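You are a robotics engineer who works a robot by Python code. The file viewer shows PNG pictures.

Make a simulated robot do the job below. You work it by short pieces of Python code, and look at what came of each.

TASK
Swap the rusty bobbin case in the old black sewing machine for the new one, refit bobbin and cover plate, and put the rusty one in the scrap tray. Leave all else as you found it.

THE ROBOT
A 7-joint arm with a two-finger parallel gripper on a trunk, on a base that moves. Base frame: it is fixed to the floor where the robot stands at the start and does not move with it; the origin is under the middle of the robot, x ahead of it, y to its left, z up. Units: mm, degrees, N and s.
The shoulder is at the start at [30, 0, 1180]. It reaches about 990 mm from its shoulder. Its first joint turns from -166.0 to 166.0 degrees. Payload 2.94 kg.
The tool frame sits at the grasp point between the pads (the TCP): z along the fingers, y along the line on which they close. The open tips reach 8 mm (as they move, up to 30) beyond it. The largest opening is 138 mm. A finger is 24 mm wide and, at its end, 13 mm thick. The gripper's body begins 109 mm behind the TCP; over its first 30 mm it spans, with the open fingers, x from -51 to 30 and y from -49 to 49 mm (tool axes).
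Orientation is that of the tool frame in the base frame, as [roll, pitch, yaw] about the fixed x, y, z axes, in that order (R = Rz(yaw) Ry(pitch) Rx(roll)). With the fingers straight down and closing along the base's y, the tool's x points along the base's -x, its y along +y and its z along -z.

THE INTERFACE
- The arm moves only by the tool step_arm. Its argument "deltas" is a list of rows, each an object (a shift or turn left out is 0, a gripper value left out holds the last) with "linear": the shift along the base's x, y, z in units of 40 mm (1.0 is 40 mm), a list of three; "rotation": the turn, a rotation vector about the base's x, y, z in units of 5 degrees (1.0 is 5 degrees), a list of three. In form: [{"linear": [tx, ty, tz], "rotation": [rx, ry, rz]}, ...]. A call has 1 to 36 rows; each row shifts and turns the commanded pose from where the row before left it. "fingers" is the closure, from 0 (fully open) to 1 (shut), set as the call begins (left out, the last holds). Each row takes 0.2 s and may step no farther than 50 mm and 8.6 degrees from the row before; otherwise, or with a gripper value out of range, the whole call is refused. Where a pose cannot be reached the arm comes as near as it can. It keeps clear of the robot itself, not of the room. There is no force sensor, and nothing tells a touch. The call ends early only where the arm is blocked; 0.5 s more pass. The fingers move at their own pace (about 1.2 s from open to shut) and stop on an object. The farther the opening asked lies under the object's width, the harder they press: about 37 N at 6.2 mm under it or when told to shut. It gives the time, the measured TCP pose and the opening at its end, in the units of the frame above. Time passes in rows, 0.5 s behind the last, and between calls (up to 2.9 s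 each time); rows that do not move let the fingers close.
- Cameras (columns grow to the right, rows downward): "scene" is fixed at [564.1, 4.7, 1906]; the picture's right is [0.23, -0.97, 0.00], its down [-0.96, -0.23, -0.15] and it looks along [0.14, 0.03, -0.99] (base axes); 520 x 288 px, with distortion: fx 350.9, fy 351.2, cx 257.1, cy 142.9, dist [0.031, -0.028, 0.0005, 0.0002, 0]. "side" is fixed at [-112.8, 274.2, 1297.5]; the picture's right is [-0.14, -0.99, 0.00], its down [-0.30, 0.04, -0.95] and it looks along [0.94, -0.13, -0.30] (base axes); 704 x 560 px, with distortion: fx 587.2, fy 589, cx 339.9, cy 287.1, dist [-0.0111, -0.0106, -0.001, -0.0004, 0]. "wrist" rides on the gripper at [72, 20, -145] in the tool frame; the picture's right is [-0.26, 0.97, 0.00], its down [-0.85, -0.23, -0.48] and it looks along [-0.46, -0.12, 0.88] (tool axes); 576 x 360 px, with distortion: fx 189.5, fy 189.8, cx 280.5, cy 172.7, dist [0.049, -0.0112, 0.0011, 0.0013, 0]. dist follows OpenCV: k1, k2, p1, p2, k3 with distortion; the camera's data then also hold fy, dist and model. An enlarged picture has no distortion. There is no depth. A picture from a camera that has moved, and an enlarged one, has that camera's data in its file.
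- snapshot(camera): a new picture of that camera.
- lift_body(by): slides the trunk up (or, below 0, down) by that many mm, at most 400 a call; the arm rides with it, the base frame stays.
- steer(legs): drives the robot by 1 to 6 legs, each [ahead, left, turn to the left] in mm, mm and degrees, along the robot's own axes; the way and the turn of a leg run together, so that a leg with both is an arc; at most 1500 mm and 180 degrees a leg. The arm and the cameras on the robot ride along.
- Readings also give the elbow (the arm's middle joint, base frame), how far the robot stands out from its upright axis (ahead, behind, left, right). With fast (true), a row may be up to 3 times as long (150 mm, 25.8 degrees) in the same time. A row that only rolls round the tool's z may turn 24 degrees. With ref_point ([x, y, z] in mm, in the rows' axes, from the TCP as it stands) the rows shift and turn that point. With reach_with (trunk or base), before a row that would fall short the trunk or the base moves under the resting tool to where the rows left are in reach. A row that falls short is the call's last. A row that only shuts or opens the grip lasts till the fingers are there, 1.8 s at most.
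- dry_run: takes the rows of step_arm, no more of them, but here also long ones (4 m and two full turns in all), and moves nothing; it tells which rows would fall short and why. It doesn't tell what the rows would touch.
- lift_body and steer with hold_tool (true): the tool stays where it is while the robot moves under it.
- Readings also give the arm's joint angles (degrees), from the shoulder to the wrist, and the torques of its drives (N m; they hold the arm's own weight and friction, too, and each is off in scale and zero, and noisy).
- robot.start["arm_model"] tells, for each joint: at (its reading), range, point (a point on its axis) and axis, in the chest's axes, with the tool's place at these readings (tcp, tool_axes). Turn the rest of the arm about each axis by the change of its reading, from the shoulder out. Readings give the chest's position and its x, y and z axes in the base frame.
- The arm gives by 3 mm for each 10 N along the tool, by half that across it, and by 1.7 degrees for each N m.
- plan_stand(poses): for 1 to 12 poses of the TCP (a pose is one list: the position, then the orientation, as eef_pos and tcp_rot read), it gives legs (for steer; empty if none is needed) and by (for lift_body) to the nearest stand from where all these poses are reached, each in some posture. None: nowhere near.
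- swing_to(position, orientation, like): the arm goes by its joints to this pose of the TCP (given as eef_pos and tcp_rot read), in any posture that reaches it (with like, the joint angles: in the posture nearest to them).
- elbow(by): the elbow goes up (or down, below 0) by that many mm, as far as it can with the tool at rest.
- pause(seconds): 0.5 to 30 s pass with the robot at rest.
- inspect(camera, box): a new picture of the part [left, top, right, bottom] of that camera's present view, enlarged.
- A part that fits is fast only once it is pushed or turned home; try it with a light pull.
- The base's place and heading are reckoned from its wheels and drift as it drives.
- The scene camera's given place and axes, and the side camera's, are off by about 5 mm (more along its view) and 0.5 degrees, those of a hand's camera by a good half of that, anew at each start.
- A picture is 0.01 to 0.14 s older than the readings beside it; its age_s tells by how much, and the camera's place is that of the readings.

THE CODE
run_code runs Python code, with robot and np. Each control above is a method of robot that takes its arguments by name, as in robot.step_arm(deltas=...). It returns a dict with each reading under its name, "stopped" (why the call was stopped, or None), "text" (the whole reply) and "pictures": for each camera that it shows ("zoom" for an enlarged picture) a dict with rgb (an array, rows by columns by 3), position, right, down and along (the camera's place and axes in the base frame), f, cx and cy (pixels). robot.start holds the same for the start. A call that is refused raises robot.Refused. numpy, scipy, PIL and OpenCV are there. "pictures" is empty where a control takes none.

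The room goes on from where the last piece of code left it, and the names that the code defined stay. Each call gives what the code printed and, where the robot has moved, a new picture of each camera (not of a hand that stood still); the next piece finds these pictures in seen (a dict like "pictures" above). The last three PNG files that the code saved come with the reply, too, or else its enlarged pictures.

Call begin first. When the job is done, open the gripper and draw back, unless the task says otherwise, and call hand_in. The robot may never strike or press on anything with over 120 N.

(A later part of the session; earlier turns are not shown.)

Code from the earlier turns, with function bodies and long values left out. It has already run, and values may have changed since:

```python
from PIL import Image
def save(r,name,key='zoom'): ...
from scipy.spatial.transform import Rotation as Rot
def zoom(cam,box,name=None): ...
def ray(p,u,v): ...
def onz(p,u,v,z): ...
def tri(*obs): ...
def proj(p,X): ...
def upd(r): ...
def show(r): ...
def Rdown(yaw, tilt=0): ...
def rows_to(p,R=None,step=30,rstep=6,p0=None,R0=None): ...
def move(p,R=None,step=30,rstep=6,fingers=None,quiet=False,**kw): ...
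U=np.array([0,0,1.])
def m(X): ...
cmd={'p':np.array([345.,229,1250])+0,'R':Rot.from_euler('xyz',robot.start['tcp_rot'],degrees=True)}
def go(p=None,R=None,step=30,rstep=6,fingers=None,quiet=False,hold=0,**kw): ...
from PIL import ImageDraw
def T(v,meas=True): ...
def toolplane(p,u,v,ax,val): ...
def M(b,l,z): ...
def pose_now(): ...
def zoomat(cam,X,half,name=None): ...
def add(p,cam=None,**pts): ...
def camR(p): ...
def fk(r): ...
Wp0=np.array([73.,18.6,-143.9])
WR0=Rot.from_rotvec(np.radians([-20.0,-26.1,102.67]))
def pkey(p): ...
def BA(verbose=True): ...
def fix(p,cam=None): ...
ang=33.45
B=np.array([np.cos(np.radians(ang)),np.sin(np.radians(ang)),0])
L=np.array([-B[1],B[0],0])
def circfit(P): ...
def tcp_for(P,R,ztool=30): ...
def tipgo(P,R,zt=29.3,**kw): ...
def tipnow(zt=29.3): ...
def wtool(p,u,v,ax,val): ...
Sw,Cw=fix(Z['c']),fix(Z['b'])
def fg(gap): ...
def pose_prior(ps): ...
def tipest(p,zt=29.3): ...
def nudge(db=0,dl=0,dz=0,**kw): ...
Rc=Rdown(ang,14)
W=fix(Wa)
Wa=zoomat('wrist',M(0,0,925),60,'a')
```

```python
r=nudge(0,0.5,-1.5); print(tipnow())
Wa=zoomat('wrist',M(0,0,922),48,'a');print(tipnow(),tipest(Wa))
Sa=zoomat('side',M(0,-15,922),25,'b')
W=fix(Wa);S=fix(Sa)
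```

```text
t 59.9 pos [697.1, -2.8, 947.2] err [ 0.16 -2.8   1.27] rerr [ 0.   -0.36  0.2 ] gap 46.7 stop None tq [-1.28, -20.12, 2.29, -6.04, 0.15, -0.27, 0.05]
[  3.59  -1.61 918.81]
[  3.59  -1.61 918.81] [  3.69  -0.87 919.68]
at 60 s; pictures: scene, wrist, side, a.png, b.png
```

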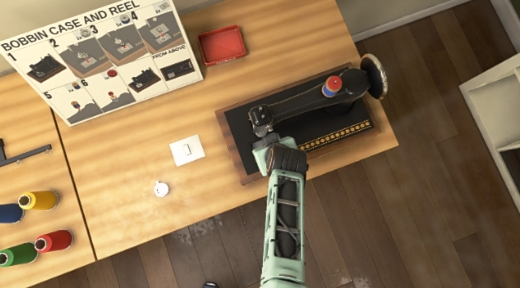

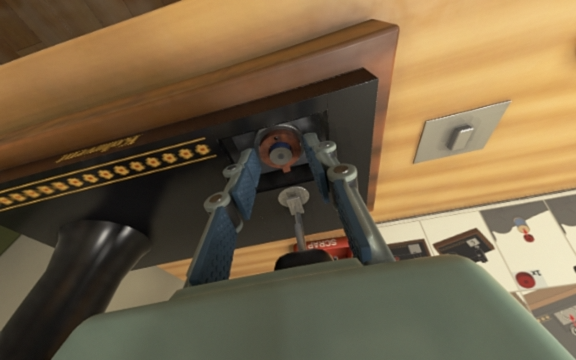

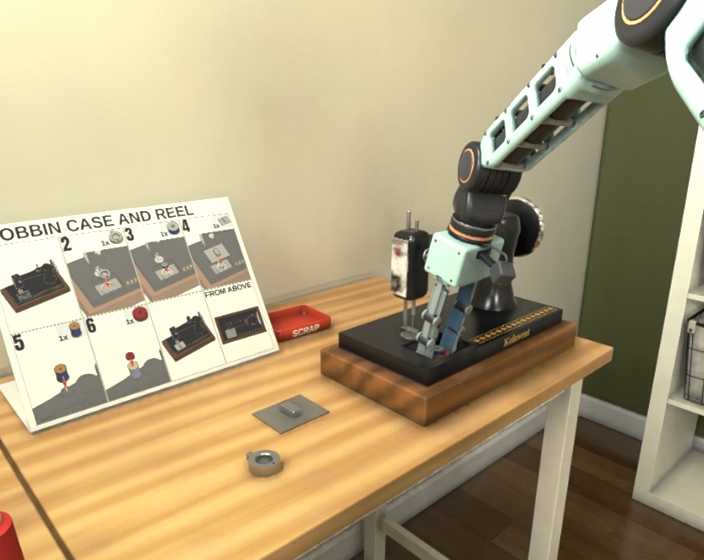

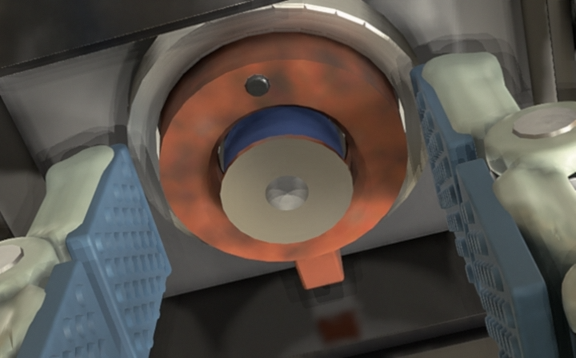

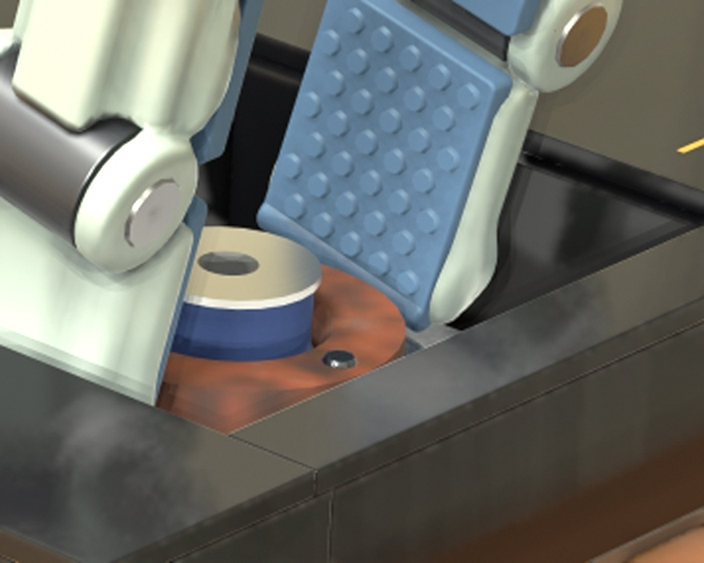

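```python
print(m(onz(W,287,192,929.3)),m(onz(W,257,85,923.2)))
Image.fromarray(Wa['rgb']).crop((110,0,450,220)).resize((1360,880),Image.BICUBIC).save('a.png')
def overlay(p,curves,name,crop=None,k=3):
    im=Image.fromarray(p['rgb']);crop=crop or (0,0,*im.size)
    im=im.crop(crop).resize(((crop[2]-crop[0])*k,(crop[3]-crop[1])*k),Image.BICUBIC);d=ImageDraw.Draw(im)
    for pts,col in curves:
        for X in pts:
            u,v=(proj(p,X)+0.5-crop[:2])*k; d.ellipse([u-1.3,v-1.3,u+1.3,v+1.3],fill=col)
    im.save(name+'.png')
def circ(c,r,n=72): return [np.array(c)+r*(np.cos(t)*B+np.sin(t)*L) for t in np.linspace(0,2*np.pi,n,endpoint=False)]
c0=onz(W,287,192,929.3);c0[2]=0
overlay(W,[(circ(c0+922.8*U,19.8),'lime'),(circ(c0+917*U,20.6),'cyan'),(circ(c0+917*U,25),'cyan'),(circ(c0+915*U,25),'yellow'),(circ(c0+929.3*U,10.45),'lime')],'b',(110,0,450,300),4)
```

```text
[  0.39  -0.47 929.3 ] [-15.83  -0.5  923.2 ]
at 60 s; pictures: a.png, b.png
```

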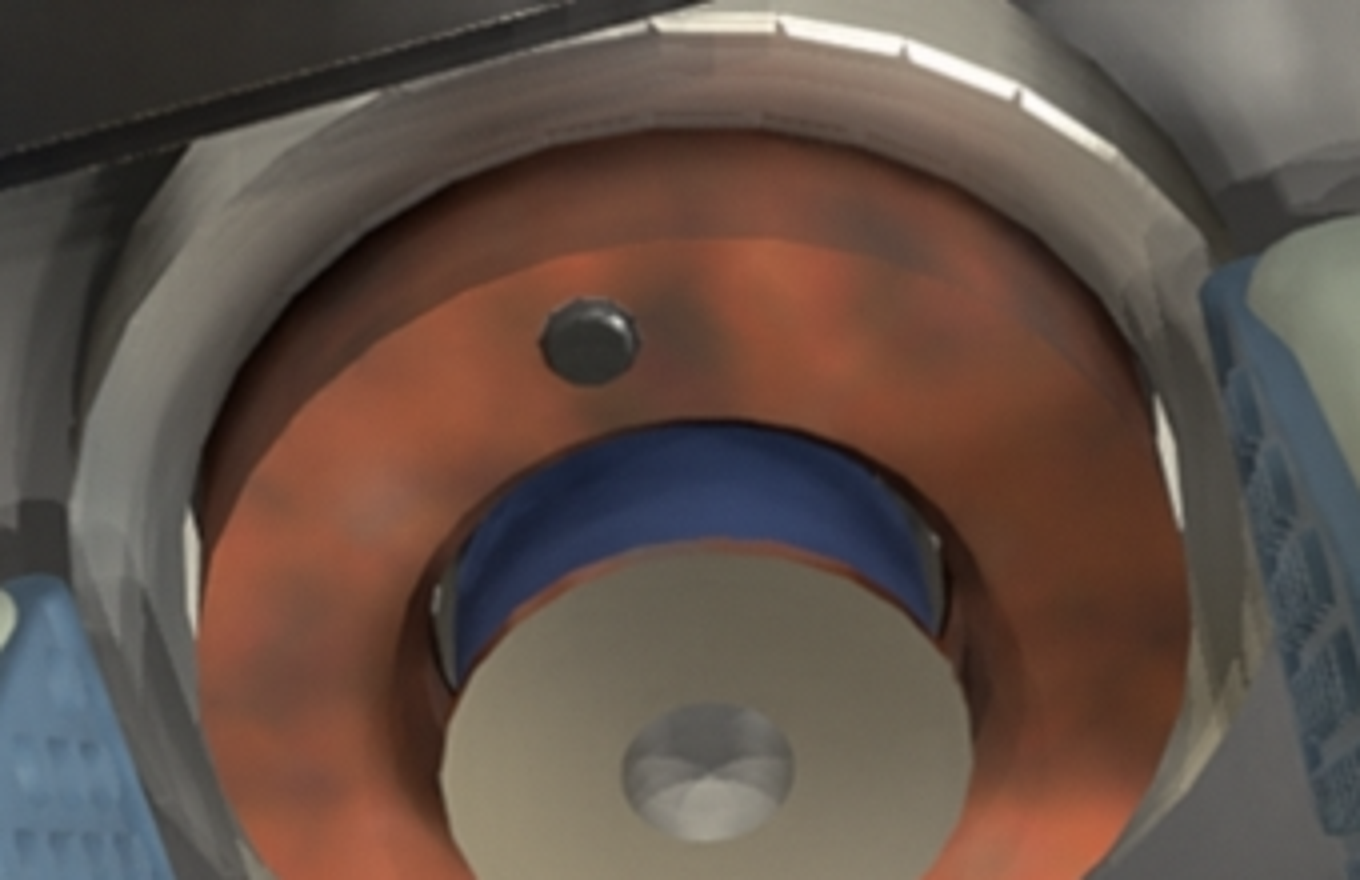

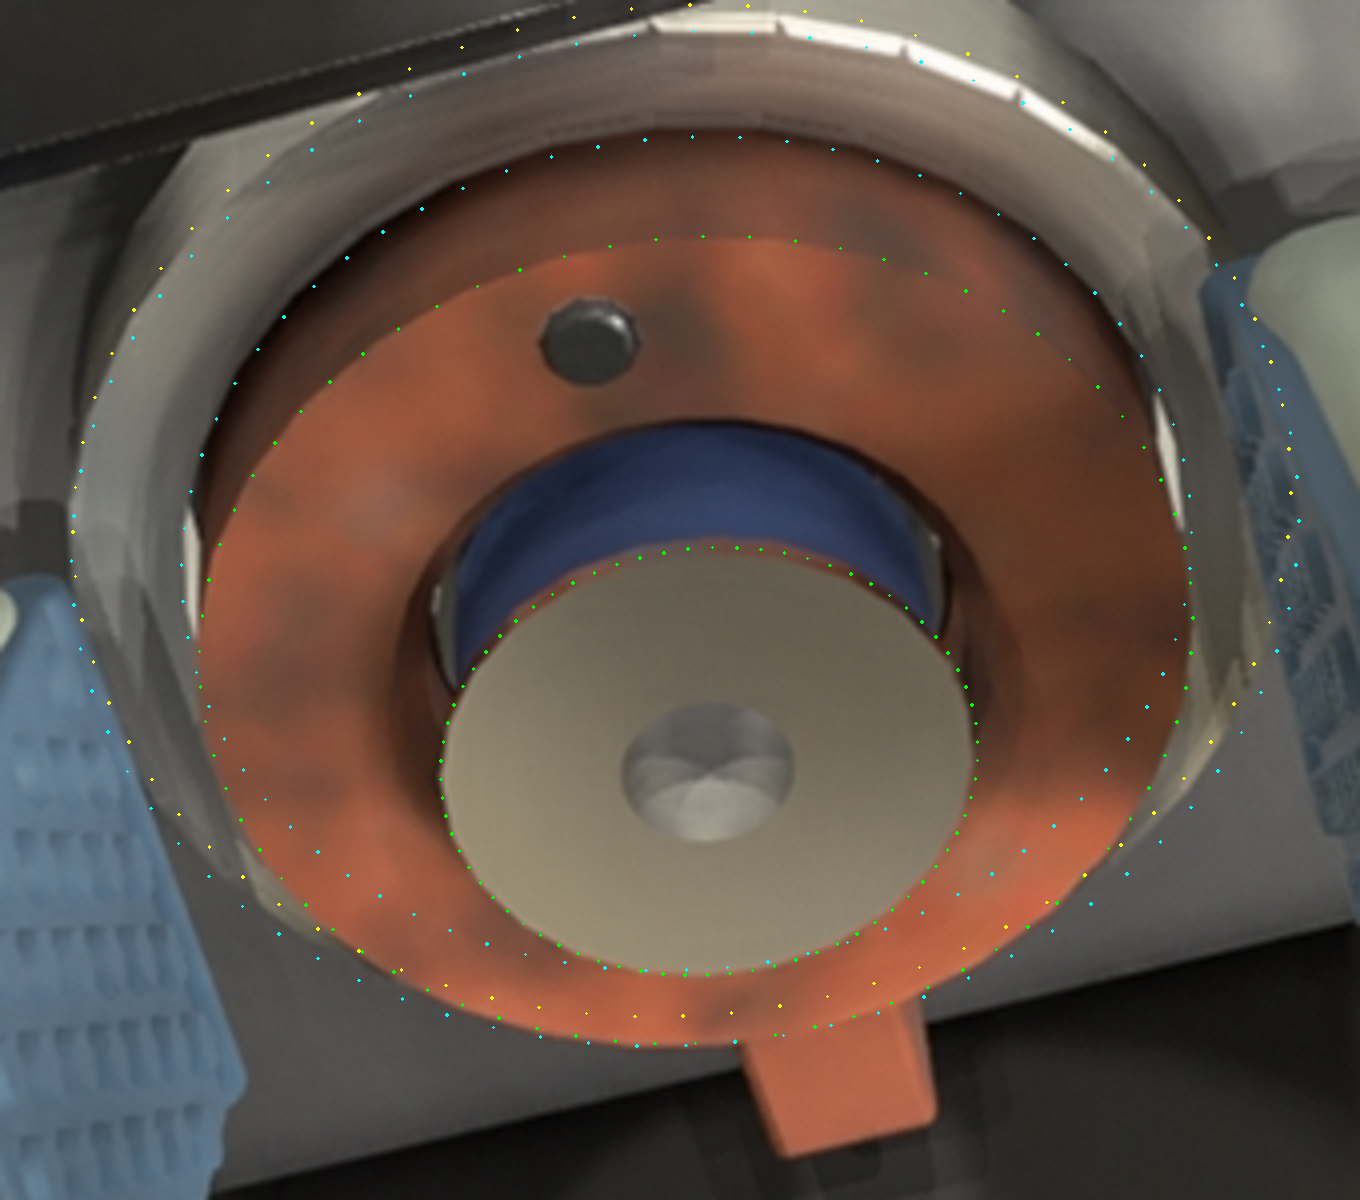

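```python
Rc=Rdown(ang,15)
tipc=cmd['p']+cmd['R'].apply([0,0,29.3])
def settip(tipc,R,**kw): return go(tipc-R.apply([0,0,29.3]),R,**kw)
r=settip(tipc+4*U,cmd['R'],step=2,quiet=True)
r=settip(tipc+4*U+3*B+0.6*L,Rc,step=2);print(tipnow())
r=nudge(0,0,-3.3);print(tipnow())
r=go(fingers=fg(36.8),hold=3);print(tipnow())
case_pick=dict(p=cmd['p'].copy(),R=cmd['R'],r=r)
Wc0=zoomat('wrist',M(0,0,922),48,'a');print(tipest(Wc0))
Sc0=zoomat('side',M(0,0,930),36,'b');zoomat('scene',M(25,0,1080),43,'c')
```

```text
t 61.4 pos [699.7, -0.3, 949.3] err [ 1.   -2.18 -0.5 ] rerr [-0.08 -0.05  0.22] gap 46.4 stop None tq [-0.7, -22.37, 2.74, -6.87, 0.28, -0.47, 0.01]
[  7.48  -0.9  921.  ]
t 62.0 pos [698.1, -0.1, 947.1] err [-0.6  -1.98  0.6 ] rerr [ 0.09 -0.3   0.12] gap 46.4 stop None tq [-1.06, -20.03, 1.79, -6.36, -0.08, -0.23, 0.1]
[  6.41   0.13 918.84]
t 63.1 pos [698.5, 0.1, 948.1] err [-0.2  -1.78  1.6 ] rerr [ 0.22 -0.33  0.15] gap 39.6 stop None tq [-0.88, -20.04, 2.2, -5.94, 0.07, -0.29, 0.02]
[  6.9    0.13 919.85]
[  6.4    0.56 919.87]
at 63 s; pictures: scene, wrist, side, a.png, b.png, c.png
```

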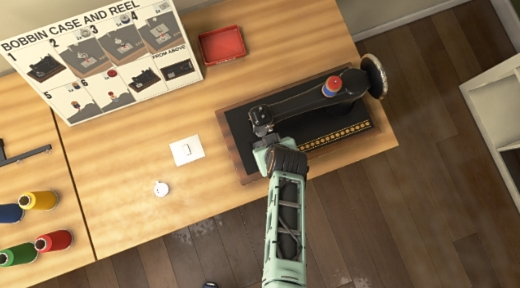

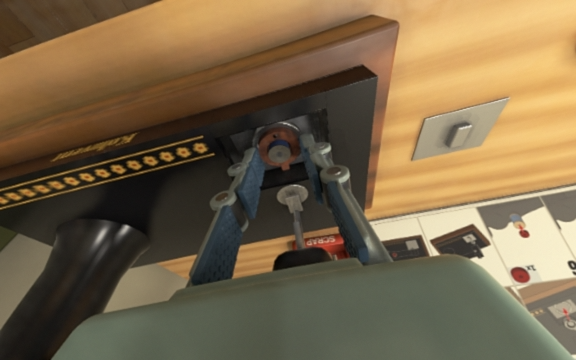

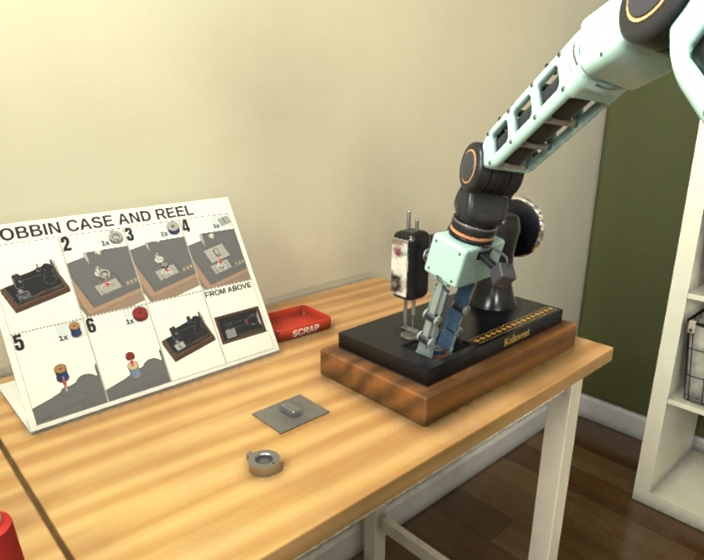

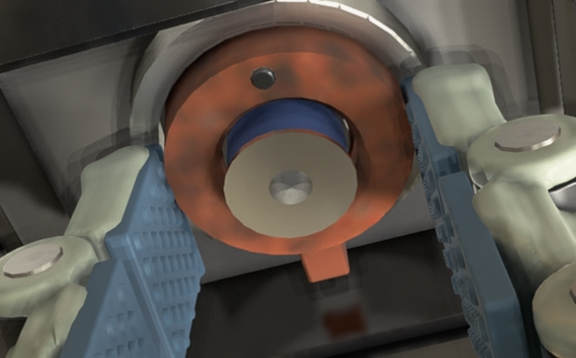

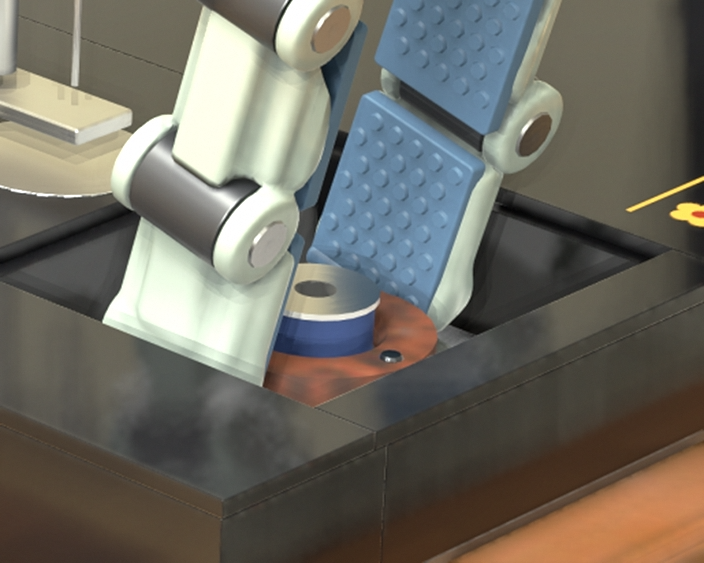

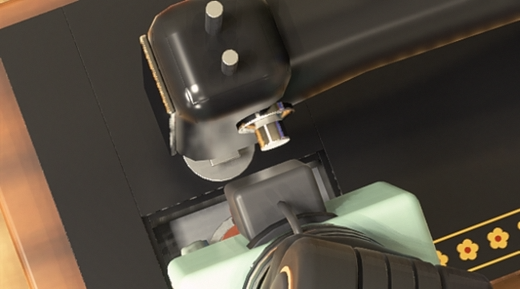

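```python
r=nudge(0,0,7,step=1.5);print(tipnow())
rr=robot.pause(seconds=1);print(rr['finger_gap'],rr['joint torques']);upd(rr)
Wc1=zoomat('wrist',M(0,0,928),48,'a');print(tipest(Wc1))
Sc1=zoomat('side',M(0,0,930),36,'b')
```

```text
t 64.6 pos [699.7, 0.4, 952.0] err [ 1.   -1.48 -1.5 ] rerr [ 0.09 -0.3   0.12] gap 39.6 stop None tq [-0.68, -22.8, 2.92, -7.51, 0.37, -0.32, -0.01]
[  8.02  -0.33 923.74]
39.6 [-0.87, -22.54, 2.54, -7.35, 0.22, -0.42, 0.04]
[  6.71   0.04 923.89]
at 66 s; pictures: scene, wrist, side, a.png, b.png
```

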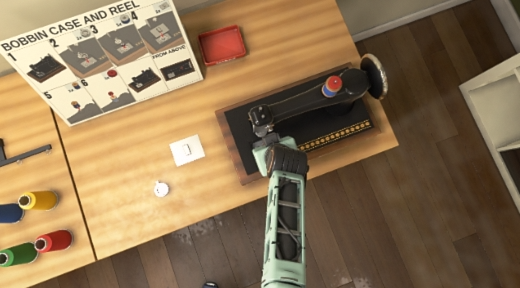

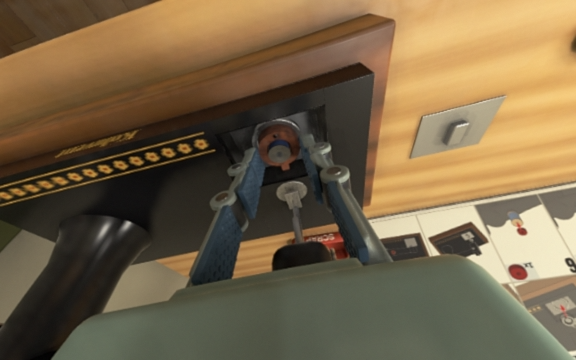

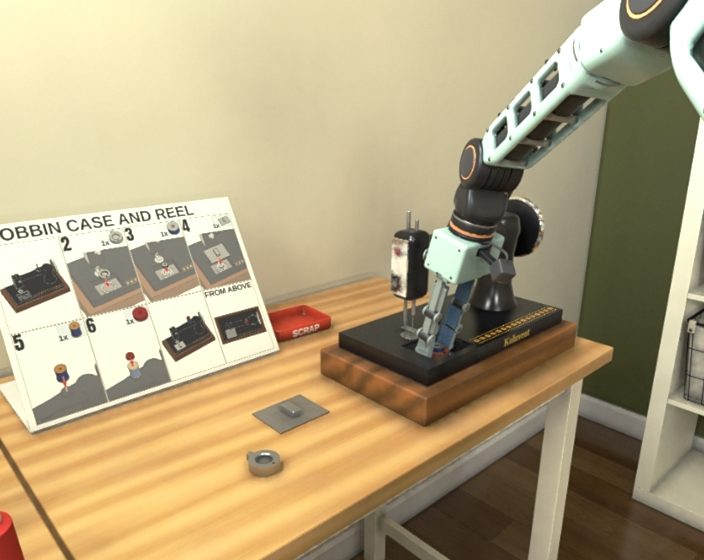

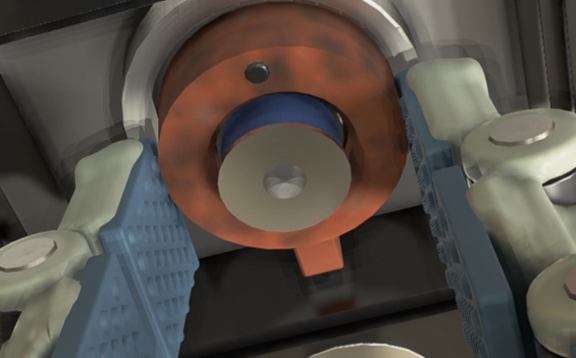

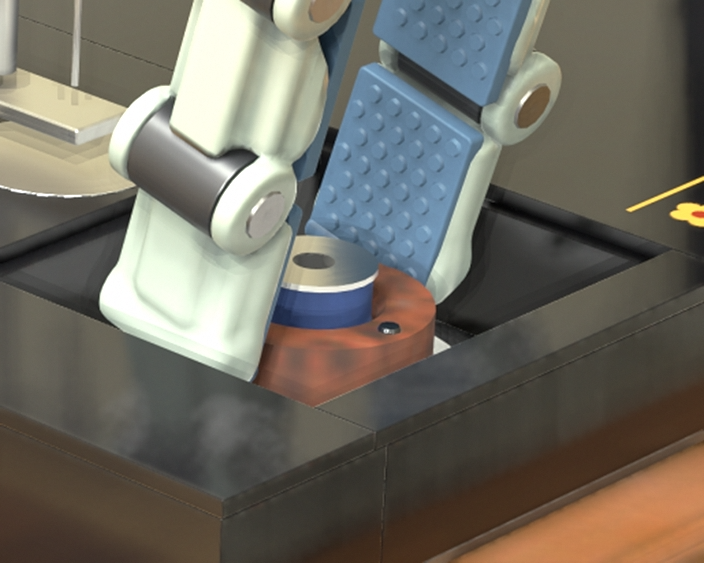

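```python
r=nudge(0,0,8,step=2,quiet=True)
r=nudge(-3,0,24,step=4);print(tipnow())
zoomat('side',M(0,0,950),36,'a')
assert r['finger_gap']>38.5
r=nudge(-25,0,0,step=6,quiet=True)
r=nudge(0,215,0,step=14)
assert r['finger_gap']>38.5
r=nudge(0,0,-70,step=8);print(tipnow())
zoomat('side',T([0,0,30]),36,'b');zoomat('wrist',T([6,0,30]),48,'c')
```

```text
t 68.4 pos [695.7, -1.4, 985.2] err [-0.49 -1.62 -0.3 ] rerr [ 0.09 -0.3   0.12] gap 39.6 stop None tq [-0.93, -22.77, 2.66, -7.36, 0.28, -0.38, 0.09]
[  3.69   0.37 956.94]
t 73.5 pos [556.8, 165.4, 984.4] err [-0.03 -0.43 -1.1 ] rerr [ 0.09 -0.3   0.12] gap 39.6 stop None tq [-0.41, -17.15, 2.01, -7.03, 0.15, -0.41, -0.02]
t 75.7 pos [555.8, 162.0, 913.9] err [-1.03 -3.83 -1.6 ] rerr [ 0.09 -0.3   0.12] gap 39.6 stop None tq [-0.95, -18.7, 1.84, -5.52, 0.07, -0.6, 0.08]
[-22.97 213.82 885.64]
at 76 s; pictures: scene, wrist, side, a.png, b.png, c.png
```

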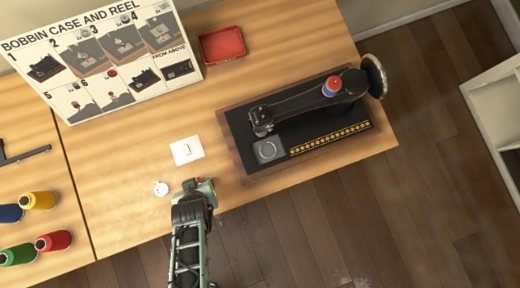

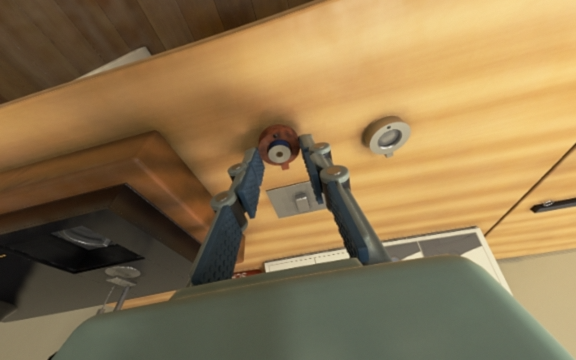

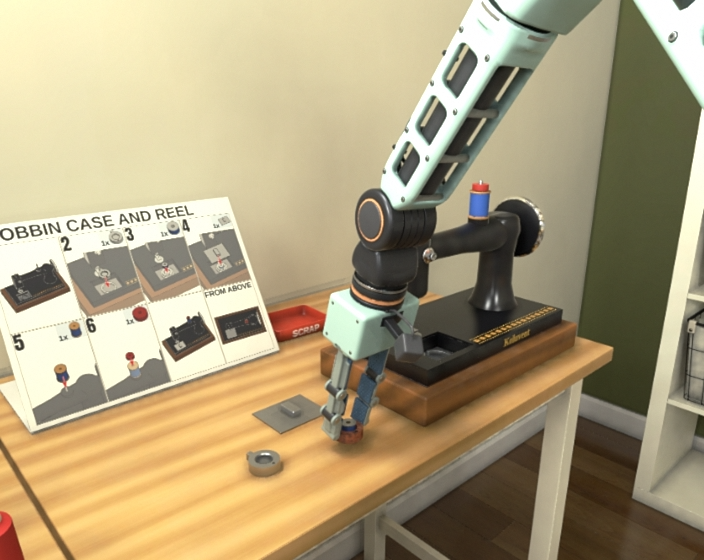

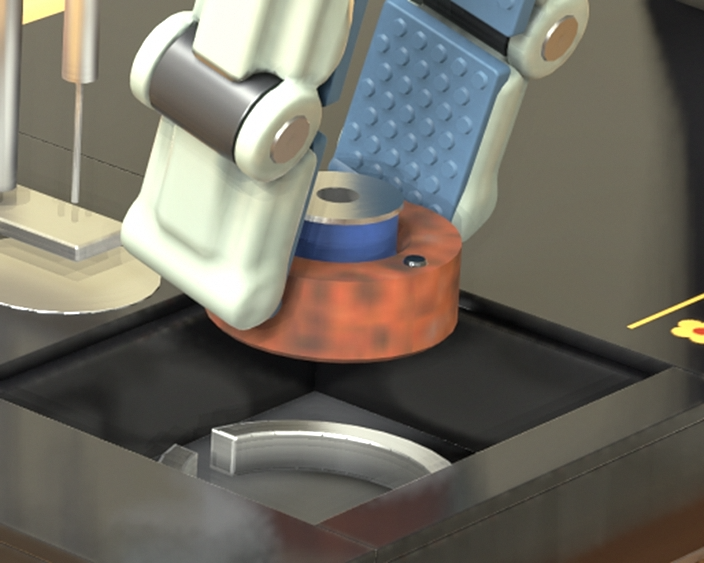

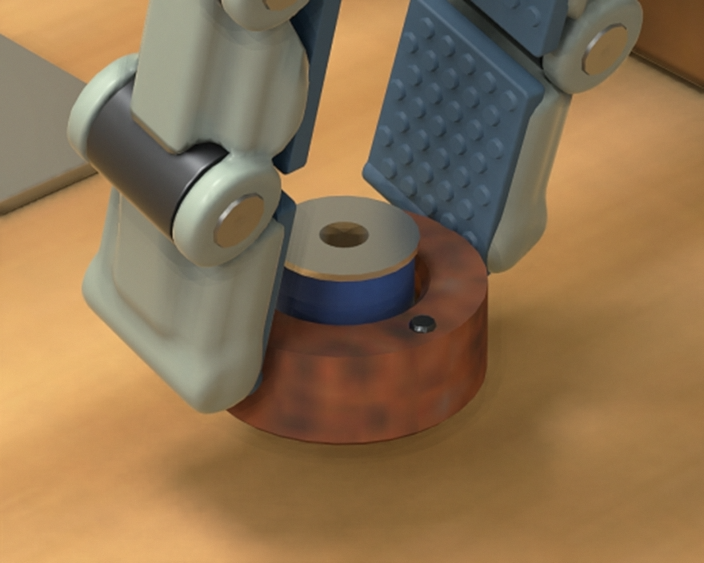

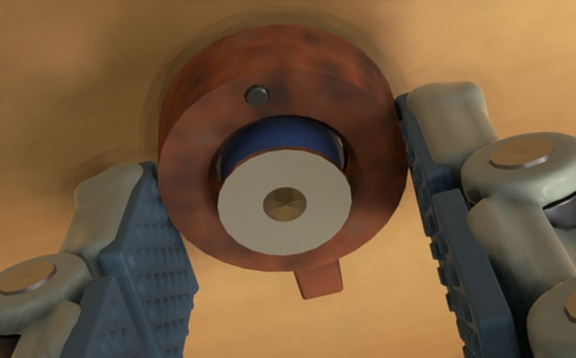

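```python
r=nudge(0,0,-12,step=3);print(tipnow());t0=r['joint torques'][1]
for i in range(4):
    r=nudge(0,0,-1.4); print(tipnow())
    if r['joint torques'][1]>t0+1.6: break
old_put=dict(p=cmd['p'].copy(),R=cmd['R'],r=r)
r=go(fingers=fg(52),hold=2)
r=nudge(0,0,50,step=8)
Sold=zoomat('side',M(-29,214,870),36,'a');Cring=zoomat('scene',M(0,0,915),30,'b');Sring=zoomat('side',M(0,0,925),36,'c')
```

```text
t 76.7 pos [557.3, 163.0, 901.8] err [ 0.47 -2.83 -1.7 ] rerr [ 0.09 -0.3   0.12] gap 39.6 stop None tq [-0.35, -18.58, 2.01, -5.5, 0.03, -0.54, 0.0]
[-21.17 213.83 873.54]
t 77.3 pos [555.8, 162.1, 901.1] err [-1.03 -3.73 -1.  ] rerr [ 0.09 -0.3   0.12] gap 39.6 stop None tq [-1.25, -18.18, 1.58, -5.46, -0.06, -0.61, 0.06]
[-22.92 213.91 872.84]
t 77.7 pos [556.3, 163.2, 900.2] err [-0.53 -2.63 -0.5 ] rerr [ 0.09 -0.3   0.12] gap 39.6 stop None tq [-0.99, -18.56, 1.62, -5.69, -0.02, -0.42, 0.05]
[-21.89 214.55 871.94]
t 78.0 pos [555.9, 163.5, 898.1] err [-0.93 -2.33 -1.2 ] rerr [ 0.09 -0.3   0.12] gap 39.6 stop None tq [-0.81, -18.35, 1.81, -5.14, -0.01, -0.53, 0.02]
[-22.06 215.02 869.84]
t 78.2 pos [555.9, 163.5, 898.1] err [-0.93 -2.33  0.2 ] rerr [ 0.14 -0.39  0.12] gap 39.6 stop None tq [-1.39, -15.53, 1.23, -4.8, -0.13, -0.47, 0.09]
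[-22.01 215.02 869.85]
t 79.2 pos [556.2, 164.7, 896.7] err [-0.63 -1.13 -1.2 ] rerr [ 0.14 -0.39  0.12] gap 51.7 stop None tq [-0.81, -18.48, 1.76, -5.32, 0.01, -0.46, 0.04]
t 81.0 pos [556.5, 163.8, 945.0] err [-0.33 -2.03 -2.9 ] rerr [ 0.14 -0.39  0.12] gap 51.7 stop None tq [-0.58, -17.21, 1.99, -6.31, 0.07, -0.38, 0.0]
at 81 s; pictures: scene, wrist, side, a.png, b.png, c.png
```

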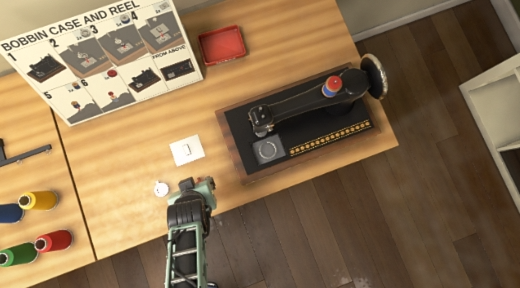

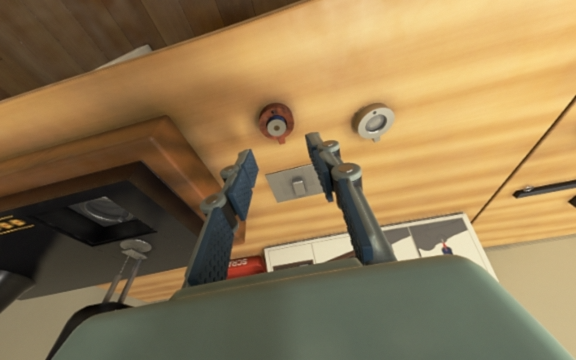

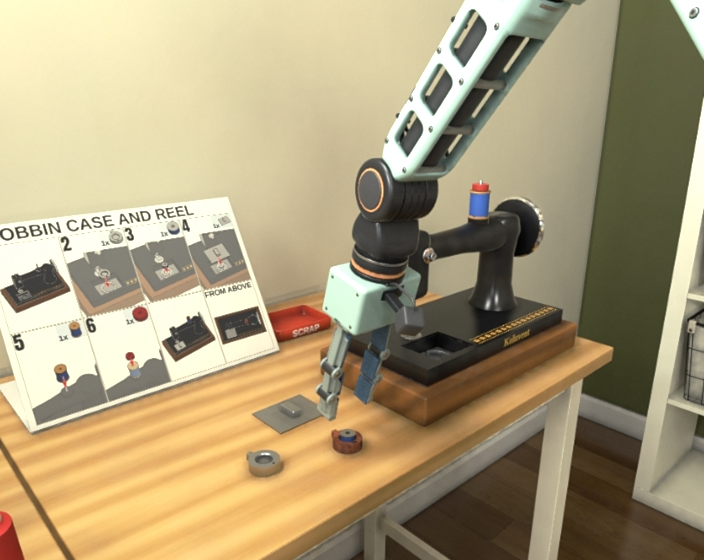

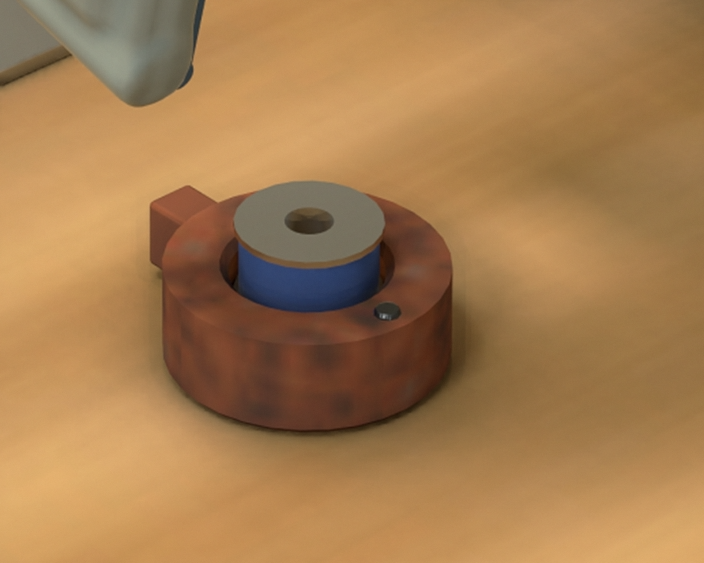

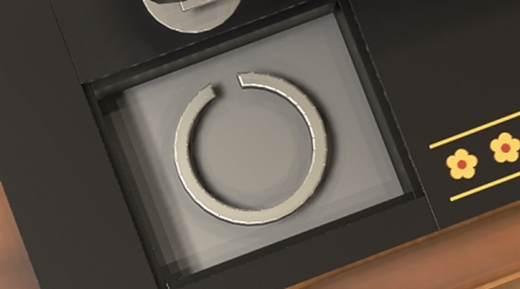

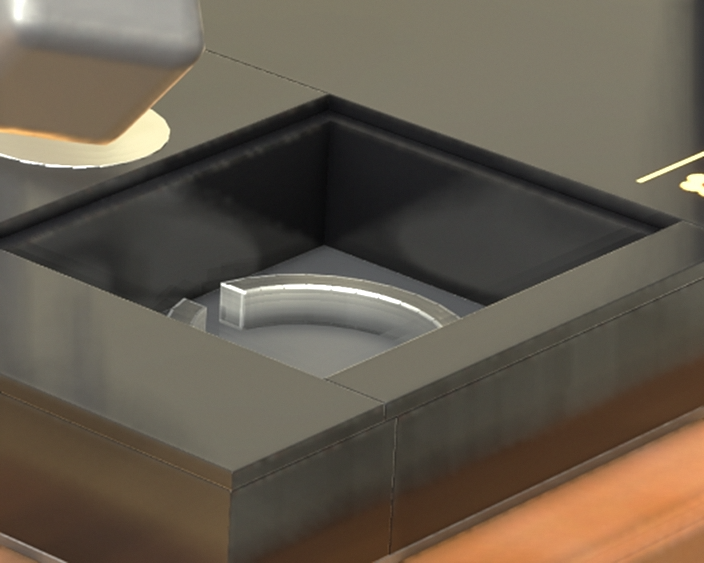

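```python
yawN=44.2
dN=np.array([np.cos(np.radians(yawN)),np.sin(np.radians(yawN)),0]);lN=np.array([-dN[1],dN[0],0])
cN=np.array([524.5,275.4,873.3])
Rn=Rdown(yawN,15)
OFF=np.array([-.5,-2.0,-1.0])
r=tipgo(cN+6.5*dN+45*U,Rn,step=20,rstep=3)
r=tipgo(cN+6.5*dN+8*U,Rn,step=6)
Wa=zoomat('wrist',cN,48,'a');print(tipest(Wa),m(cN+6.5*dN))
Sa=zoomat('side',cN,36,'b')
W=fix(Wa)
overlay(W,[(circ(cN,19.8),'lime'),(circ(cN,12.4),'lime'),([cN+28.4*dN+3.4*lN-2.1*U,cN+28.4*dN-3.4*lN-2.1*U,cN-16.2*dN+0.7*U],'red')],'c',(110,0,450,340),3)
```

```text
t 82.7 pos [523.8, 274.7, 945.9] err [-0.42 -1.94 -1.7 ] rerr [-0.14 -0.41 -0.1 ] gap 51.7 stop None tq [-0.55, -18.5, 2.11, -5.87, 0.13, -0.56, -0.01]
t 84.5 pos [526.0, 274.2, 909.8] err [ 1.78 -2.44 -0.8 ] rerr [-0.14 -0.27 -0.08] gap 51.7 stop None tq [-1.02, -19.09, 1.76, -5.44, -0.06, -0.5, 0.08]
[ 13.06 326.63 881.3 ] [ 12.07 326.94 873.3 ]
at 84 s; pictures: scene, wrist, side, a.png, b.png, c.png
```

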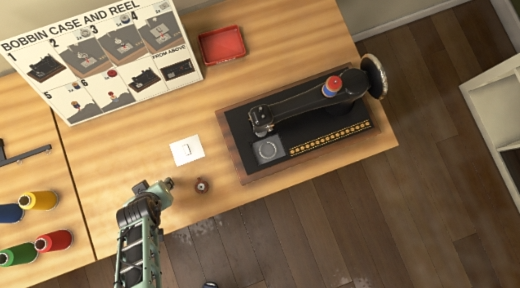

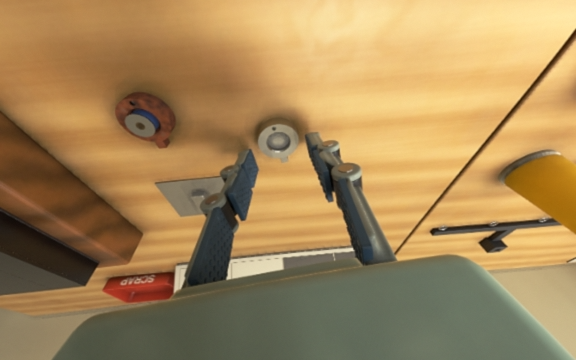

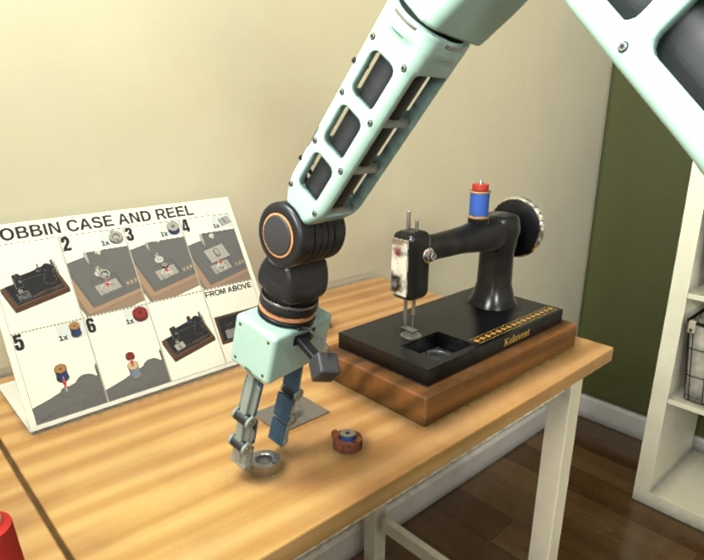

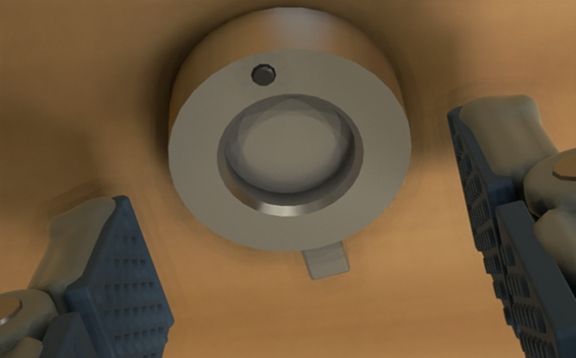

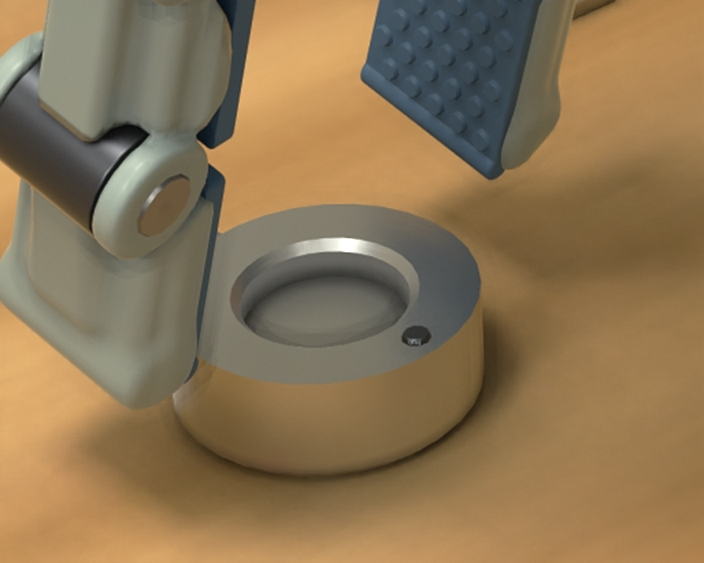

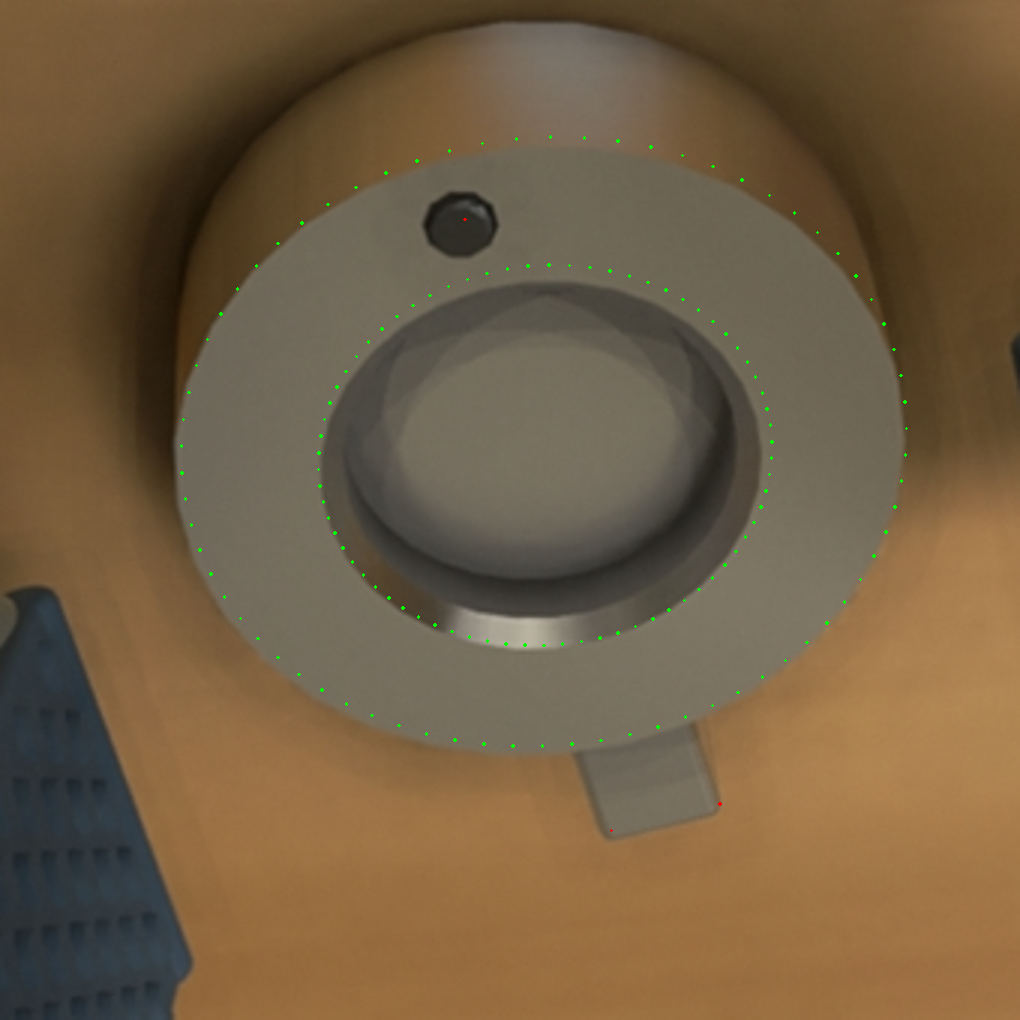

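```python
r=go(cmd['p']-0.5*dN+0.3*lN-11*U,step=3);print(tipnow())
Wa=zoomat('wrist',cN,48);te=tipest(Wa);print(te)
if te[2]>870.7:
    r=nudge(0,0,870.2-te[2]);print(tipnow())
r=go(fingers=fg(36.6),hold=3)
Wn0=zoomat('wrist',cN,48,'a');print(tipest(Wn0))
r=nudge(0,0,8,step=2)
rr=robot.pause(seconds=1);print(rr['finger_gap'],rr['joint torques']);upd(rr)
Wn1=zoomat('wrist',T([6,0,25]),48,'b');print(tipest(Wn1))
Sa=zoomat('side',cN,36,'c')
```

```text
t 85.5 pos [524.4, 273.7, 898.2] err [ 0.74 -2.81 -1.4 ] rerr [ 0.   -0.42 -0.18] gap 51.7 stop None tq [-1.18, -19.15, 1.61, -5.29, -0.1, -0.56, 0.09]
[ 12.29 325.64 869.94]
[ 12.34 327.03 869.46]
t 86.9 pos [524.4, 273.6, 898.3] err [ 0.74 -2.91 -1.3 ] rerr [ 0.   -0.42 -0.18] gap 39.5 stop None tq [-0.75, -18.78, 1.8, -5.7, -0.05, -0.48, 0.04]
[ 12.25 326.97 869.51]
t 88.0 pos [523.7, 276.2, 904.5] err [ 0.04 -0.31 -3.1 ] rerr [ 0.   -0.42 -0.18] gap 39.5 stop None tq [-0.63, -18.87, 1.87, -5.85, 0.02, -0.52, 0.04]
39.5 [-0.85, -18.9, 1.88, -5.73, -0.01, -0.5, 0.05]
[ 12.85 327.81 876.51]
at 89 s; pictures: scene, wrist, side, a.png, b.png, c.png
```

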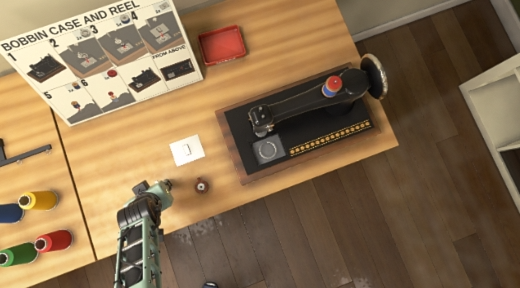

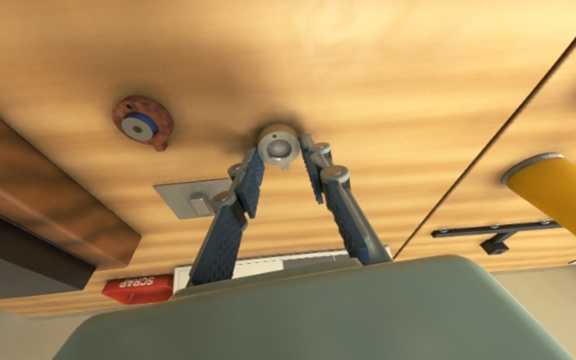

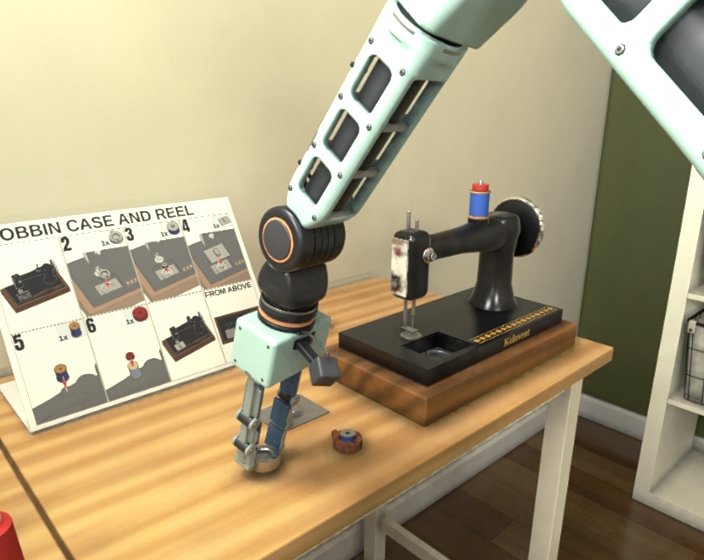

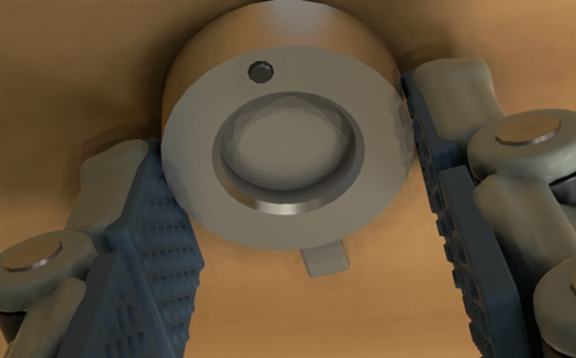

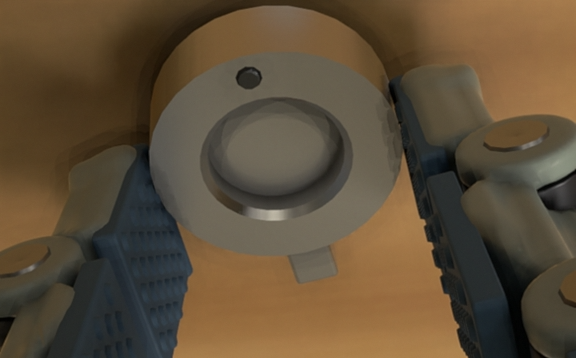

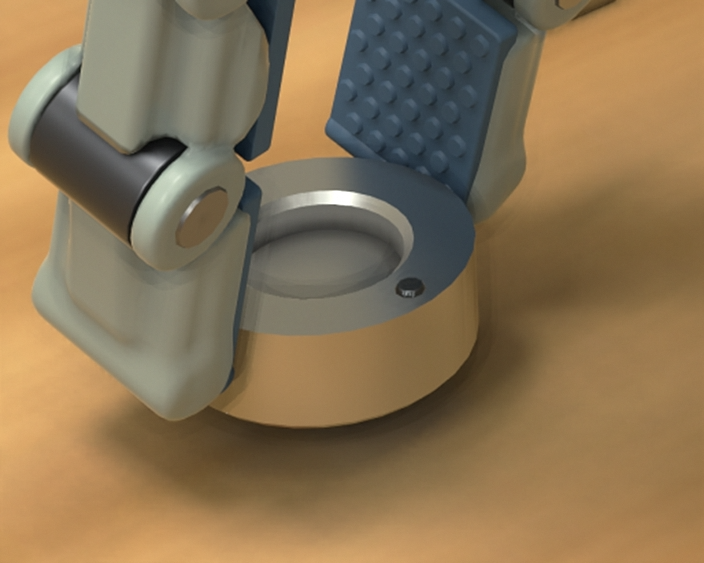

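```python
def nrm(p,u,v): return np.array([(u-p['cx'])/p['f'],(v-p['cy'])/p['f']])*180
print('old',nrm(Wc0,263,77),nrm(Wc0,309,283),nrm(Wc0,349,274))
print('new',nrm(Wn1,248,77),nrm(Wn1,296,284),nrm(Wn1,337,274))
r=nudge(0,0,82,step=10,quiet=True)
assert r['finger_gap']>38.5
OFF=np.array([-0.3,-1.7,-0.8])
r=tipgo(M(-20,120,958),Rc,step=14,rstep=2,quiet=True)
assert r['finger_gap']>38.5
r=tipgo(M(-15,0,958),Rc,step=12,quiet=True)
r=tipgo(M(5,0,957),Rc,step=6,quiet=True)
r=tipgo(M(6,0,933),Rc,step=4)
Wa=zoomat('wrist',M(0,0,925),55,'a');print(tipest(Wa))
Sa=zoomat('side',M(0,0,930),36,'b')
```

```text
old [ -5.4  -34.81] [ 1.89 -2.17] [ 8.22 -3.6 ]
new [ -5.91 -34.81] [ 1.7  -2.01] [ 8.19 -3.6 ]
t 100.1 pos [699.8, -0.9, 960.6] err [ 1.53 -2.22 -1.5 ] rerr [-0.32 -0.57 -0.01] gap 39.5 stop None tq [-0.93, -22.64, 2.53, -7.07, 0.17, -0.51, 0.04]
[  7.28  -1.09 932.21]
at 100 s; pictures: scene, wrist, side, a.png, b.png
```

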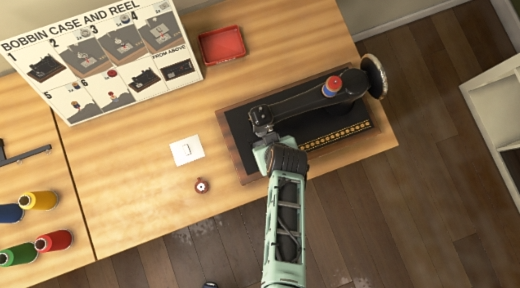

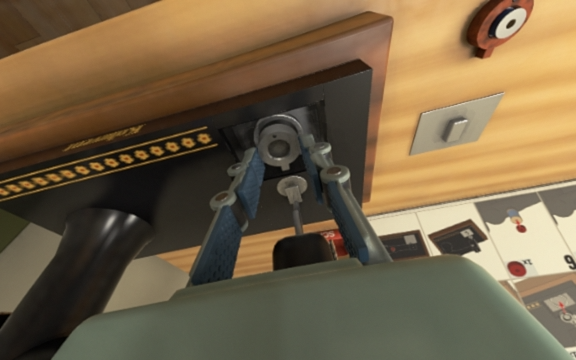

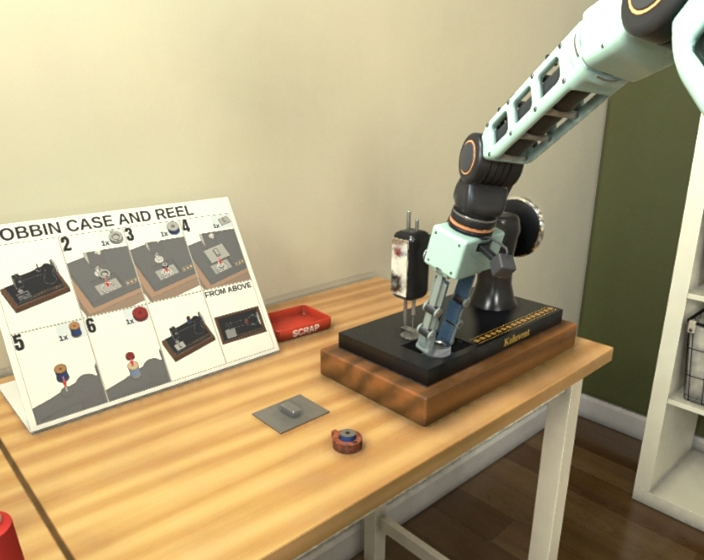

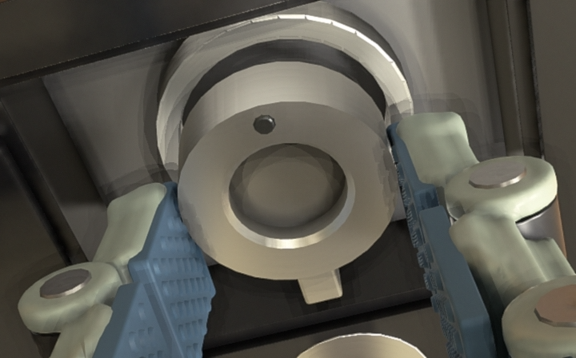

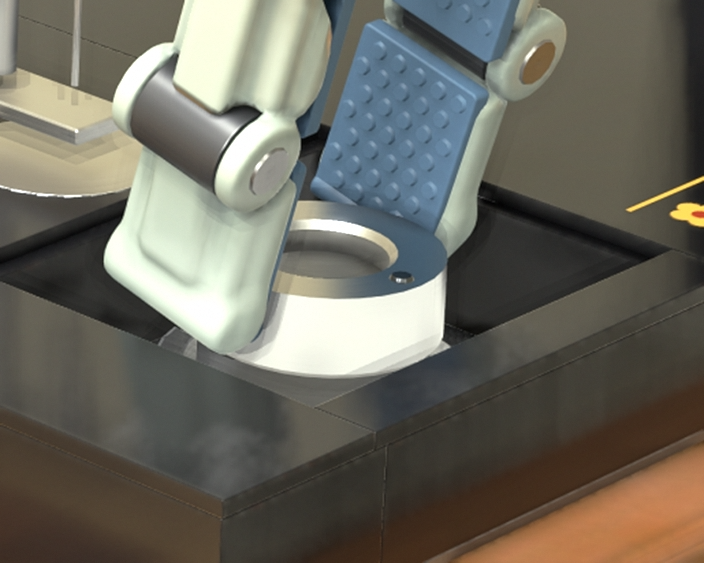

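```python
W=fix(Wa);S=fix(Sa)
X,e=tri((W,264,124),(S,402,276));print('pin',m(X),e)
X,e=tri((fix(Wc0),263,77),(fix(Sc0),391,355));print('old pin',m(X),e)
X,e=tri((fix(Wc1),257,72),(fix(Sc1),389,327));print('old pin lifted',m(X),e)
overlay(W,[(circ(M(0,0,916.3),20.9),'cyan'),(circ(M(0,0,916.3),25),'cyan')],'a',(120,0,450,220),4)
overlay(fix(Wc1),[(circ(M(0,0,916.3),20.9),'cyan'),(circ(M(0,0,916.3),25),'cyan')],'b',(110,0,450,200),4)
```

```text
pin [-15.67  -1.14 936.25] [0.18 0.18]
old pin [-16.     0.74 923.27] [0.07 0.07]
old pin lifted [-15.34   0.34 927.54] [0.26 0.26]
at 100 s; pictures: a.png, b.png
```

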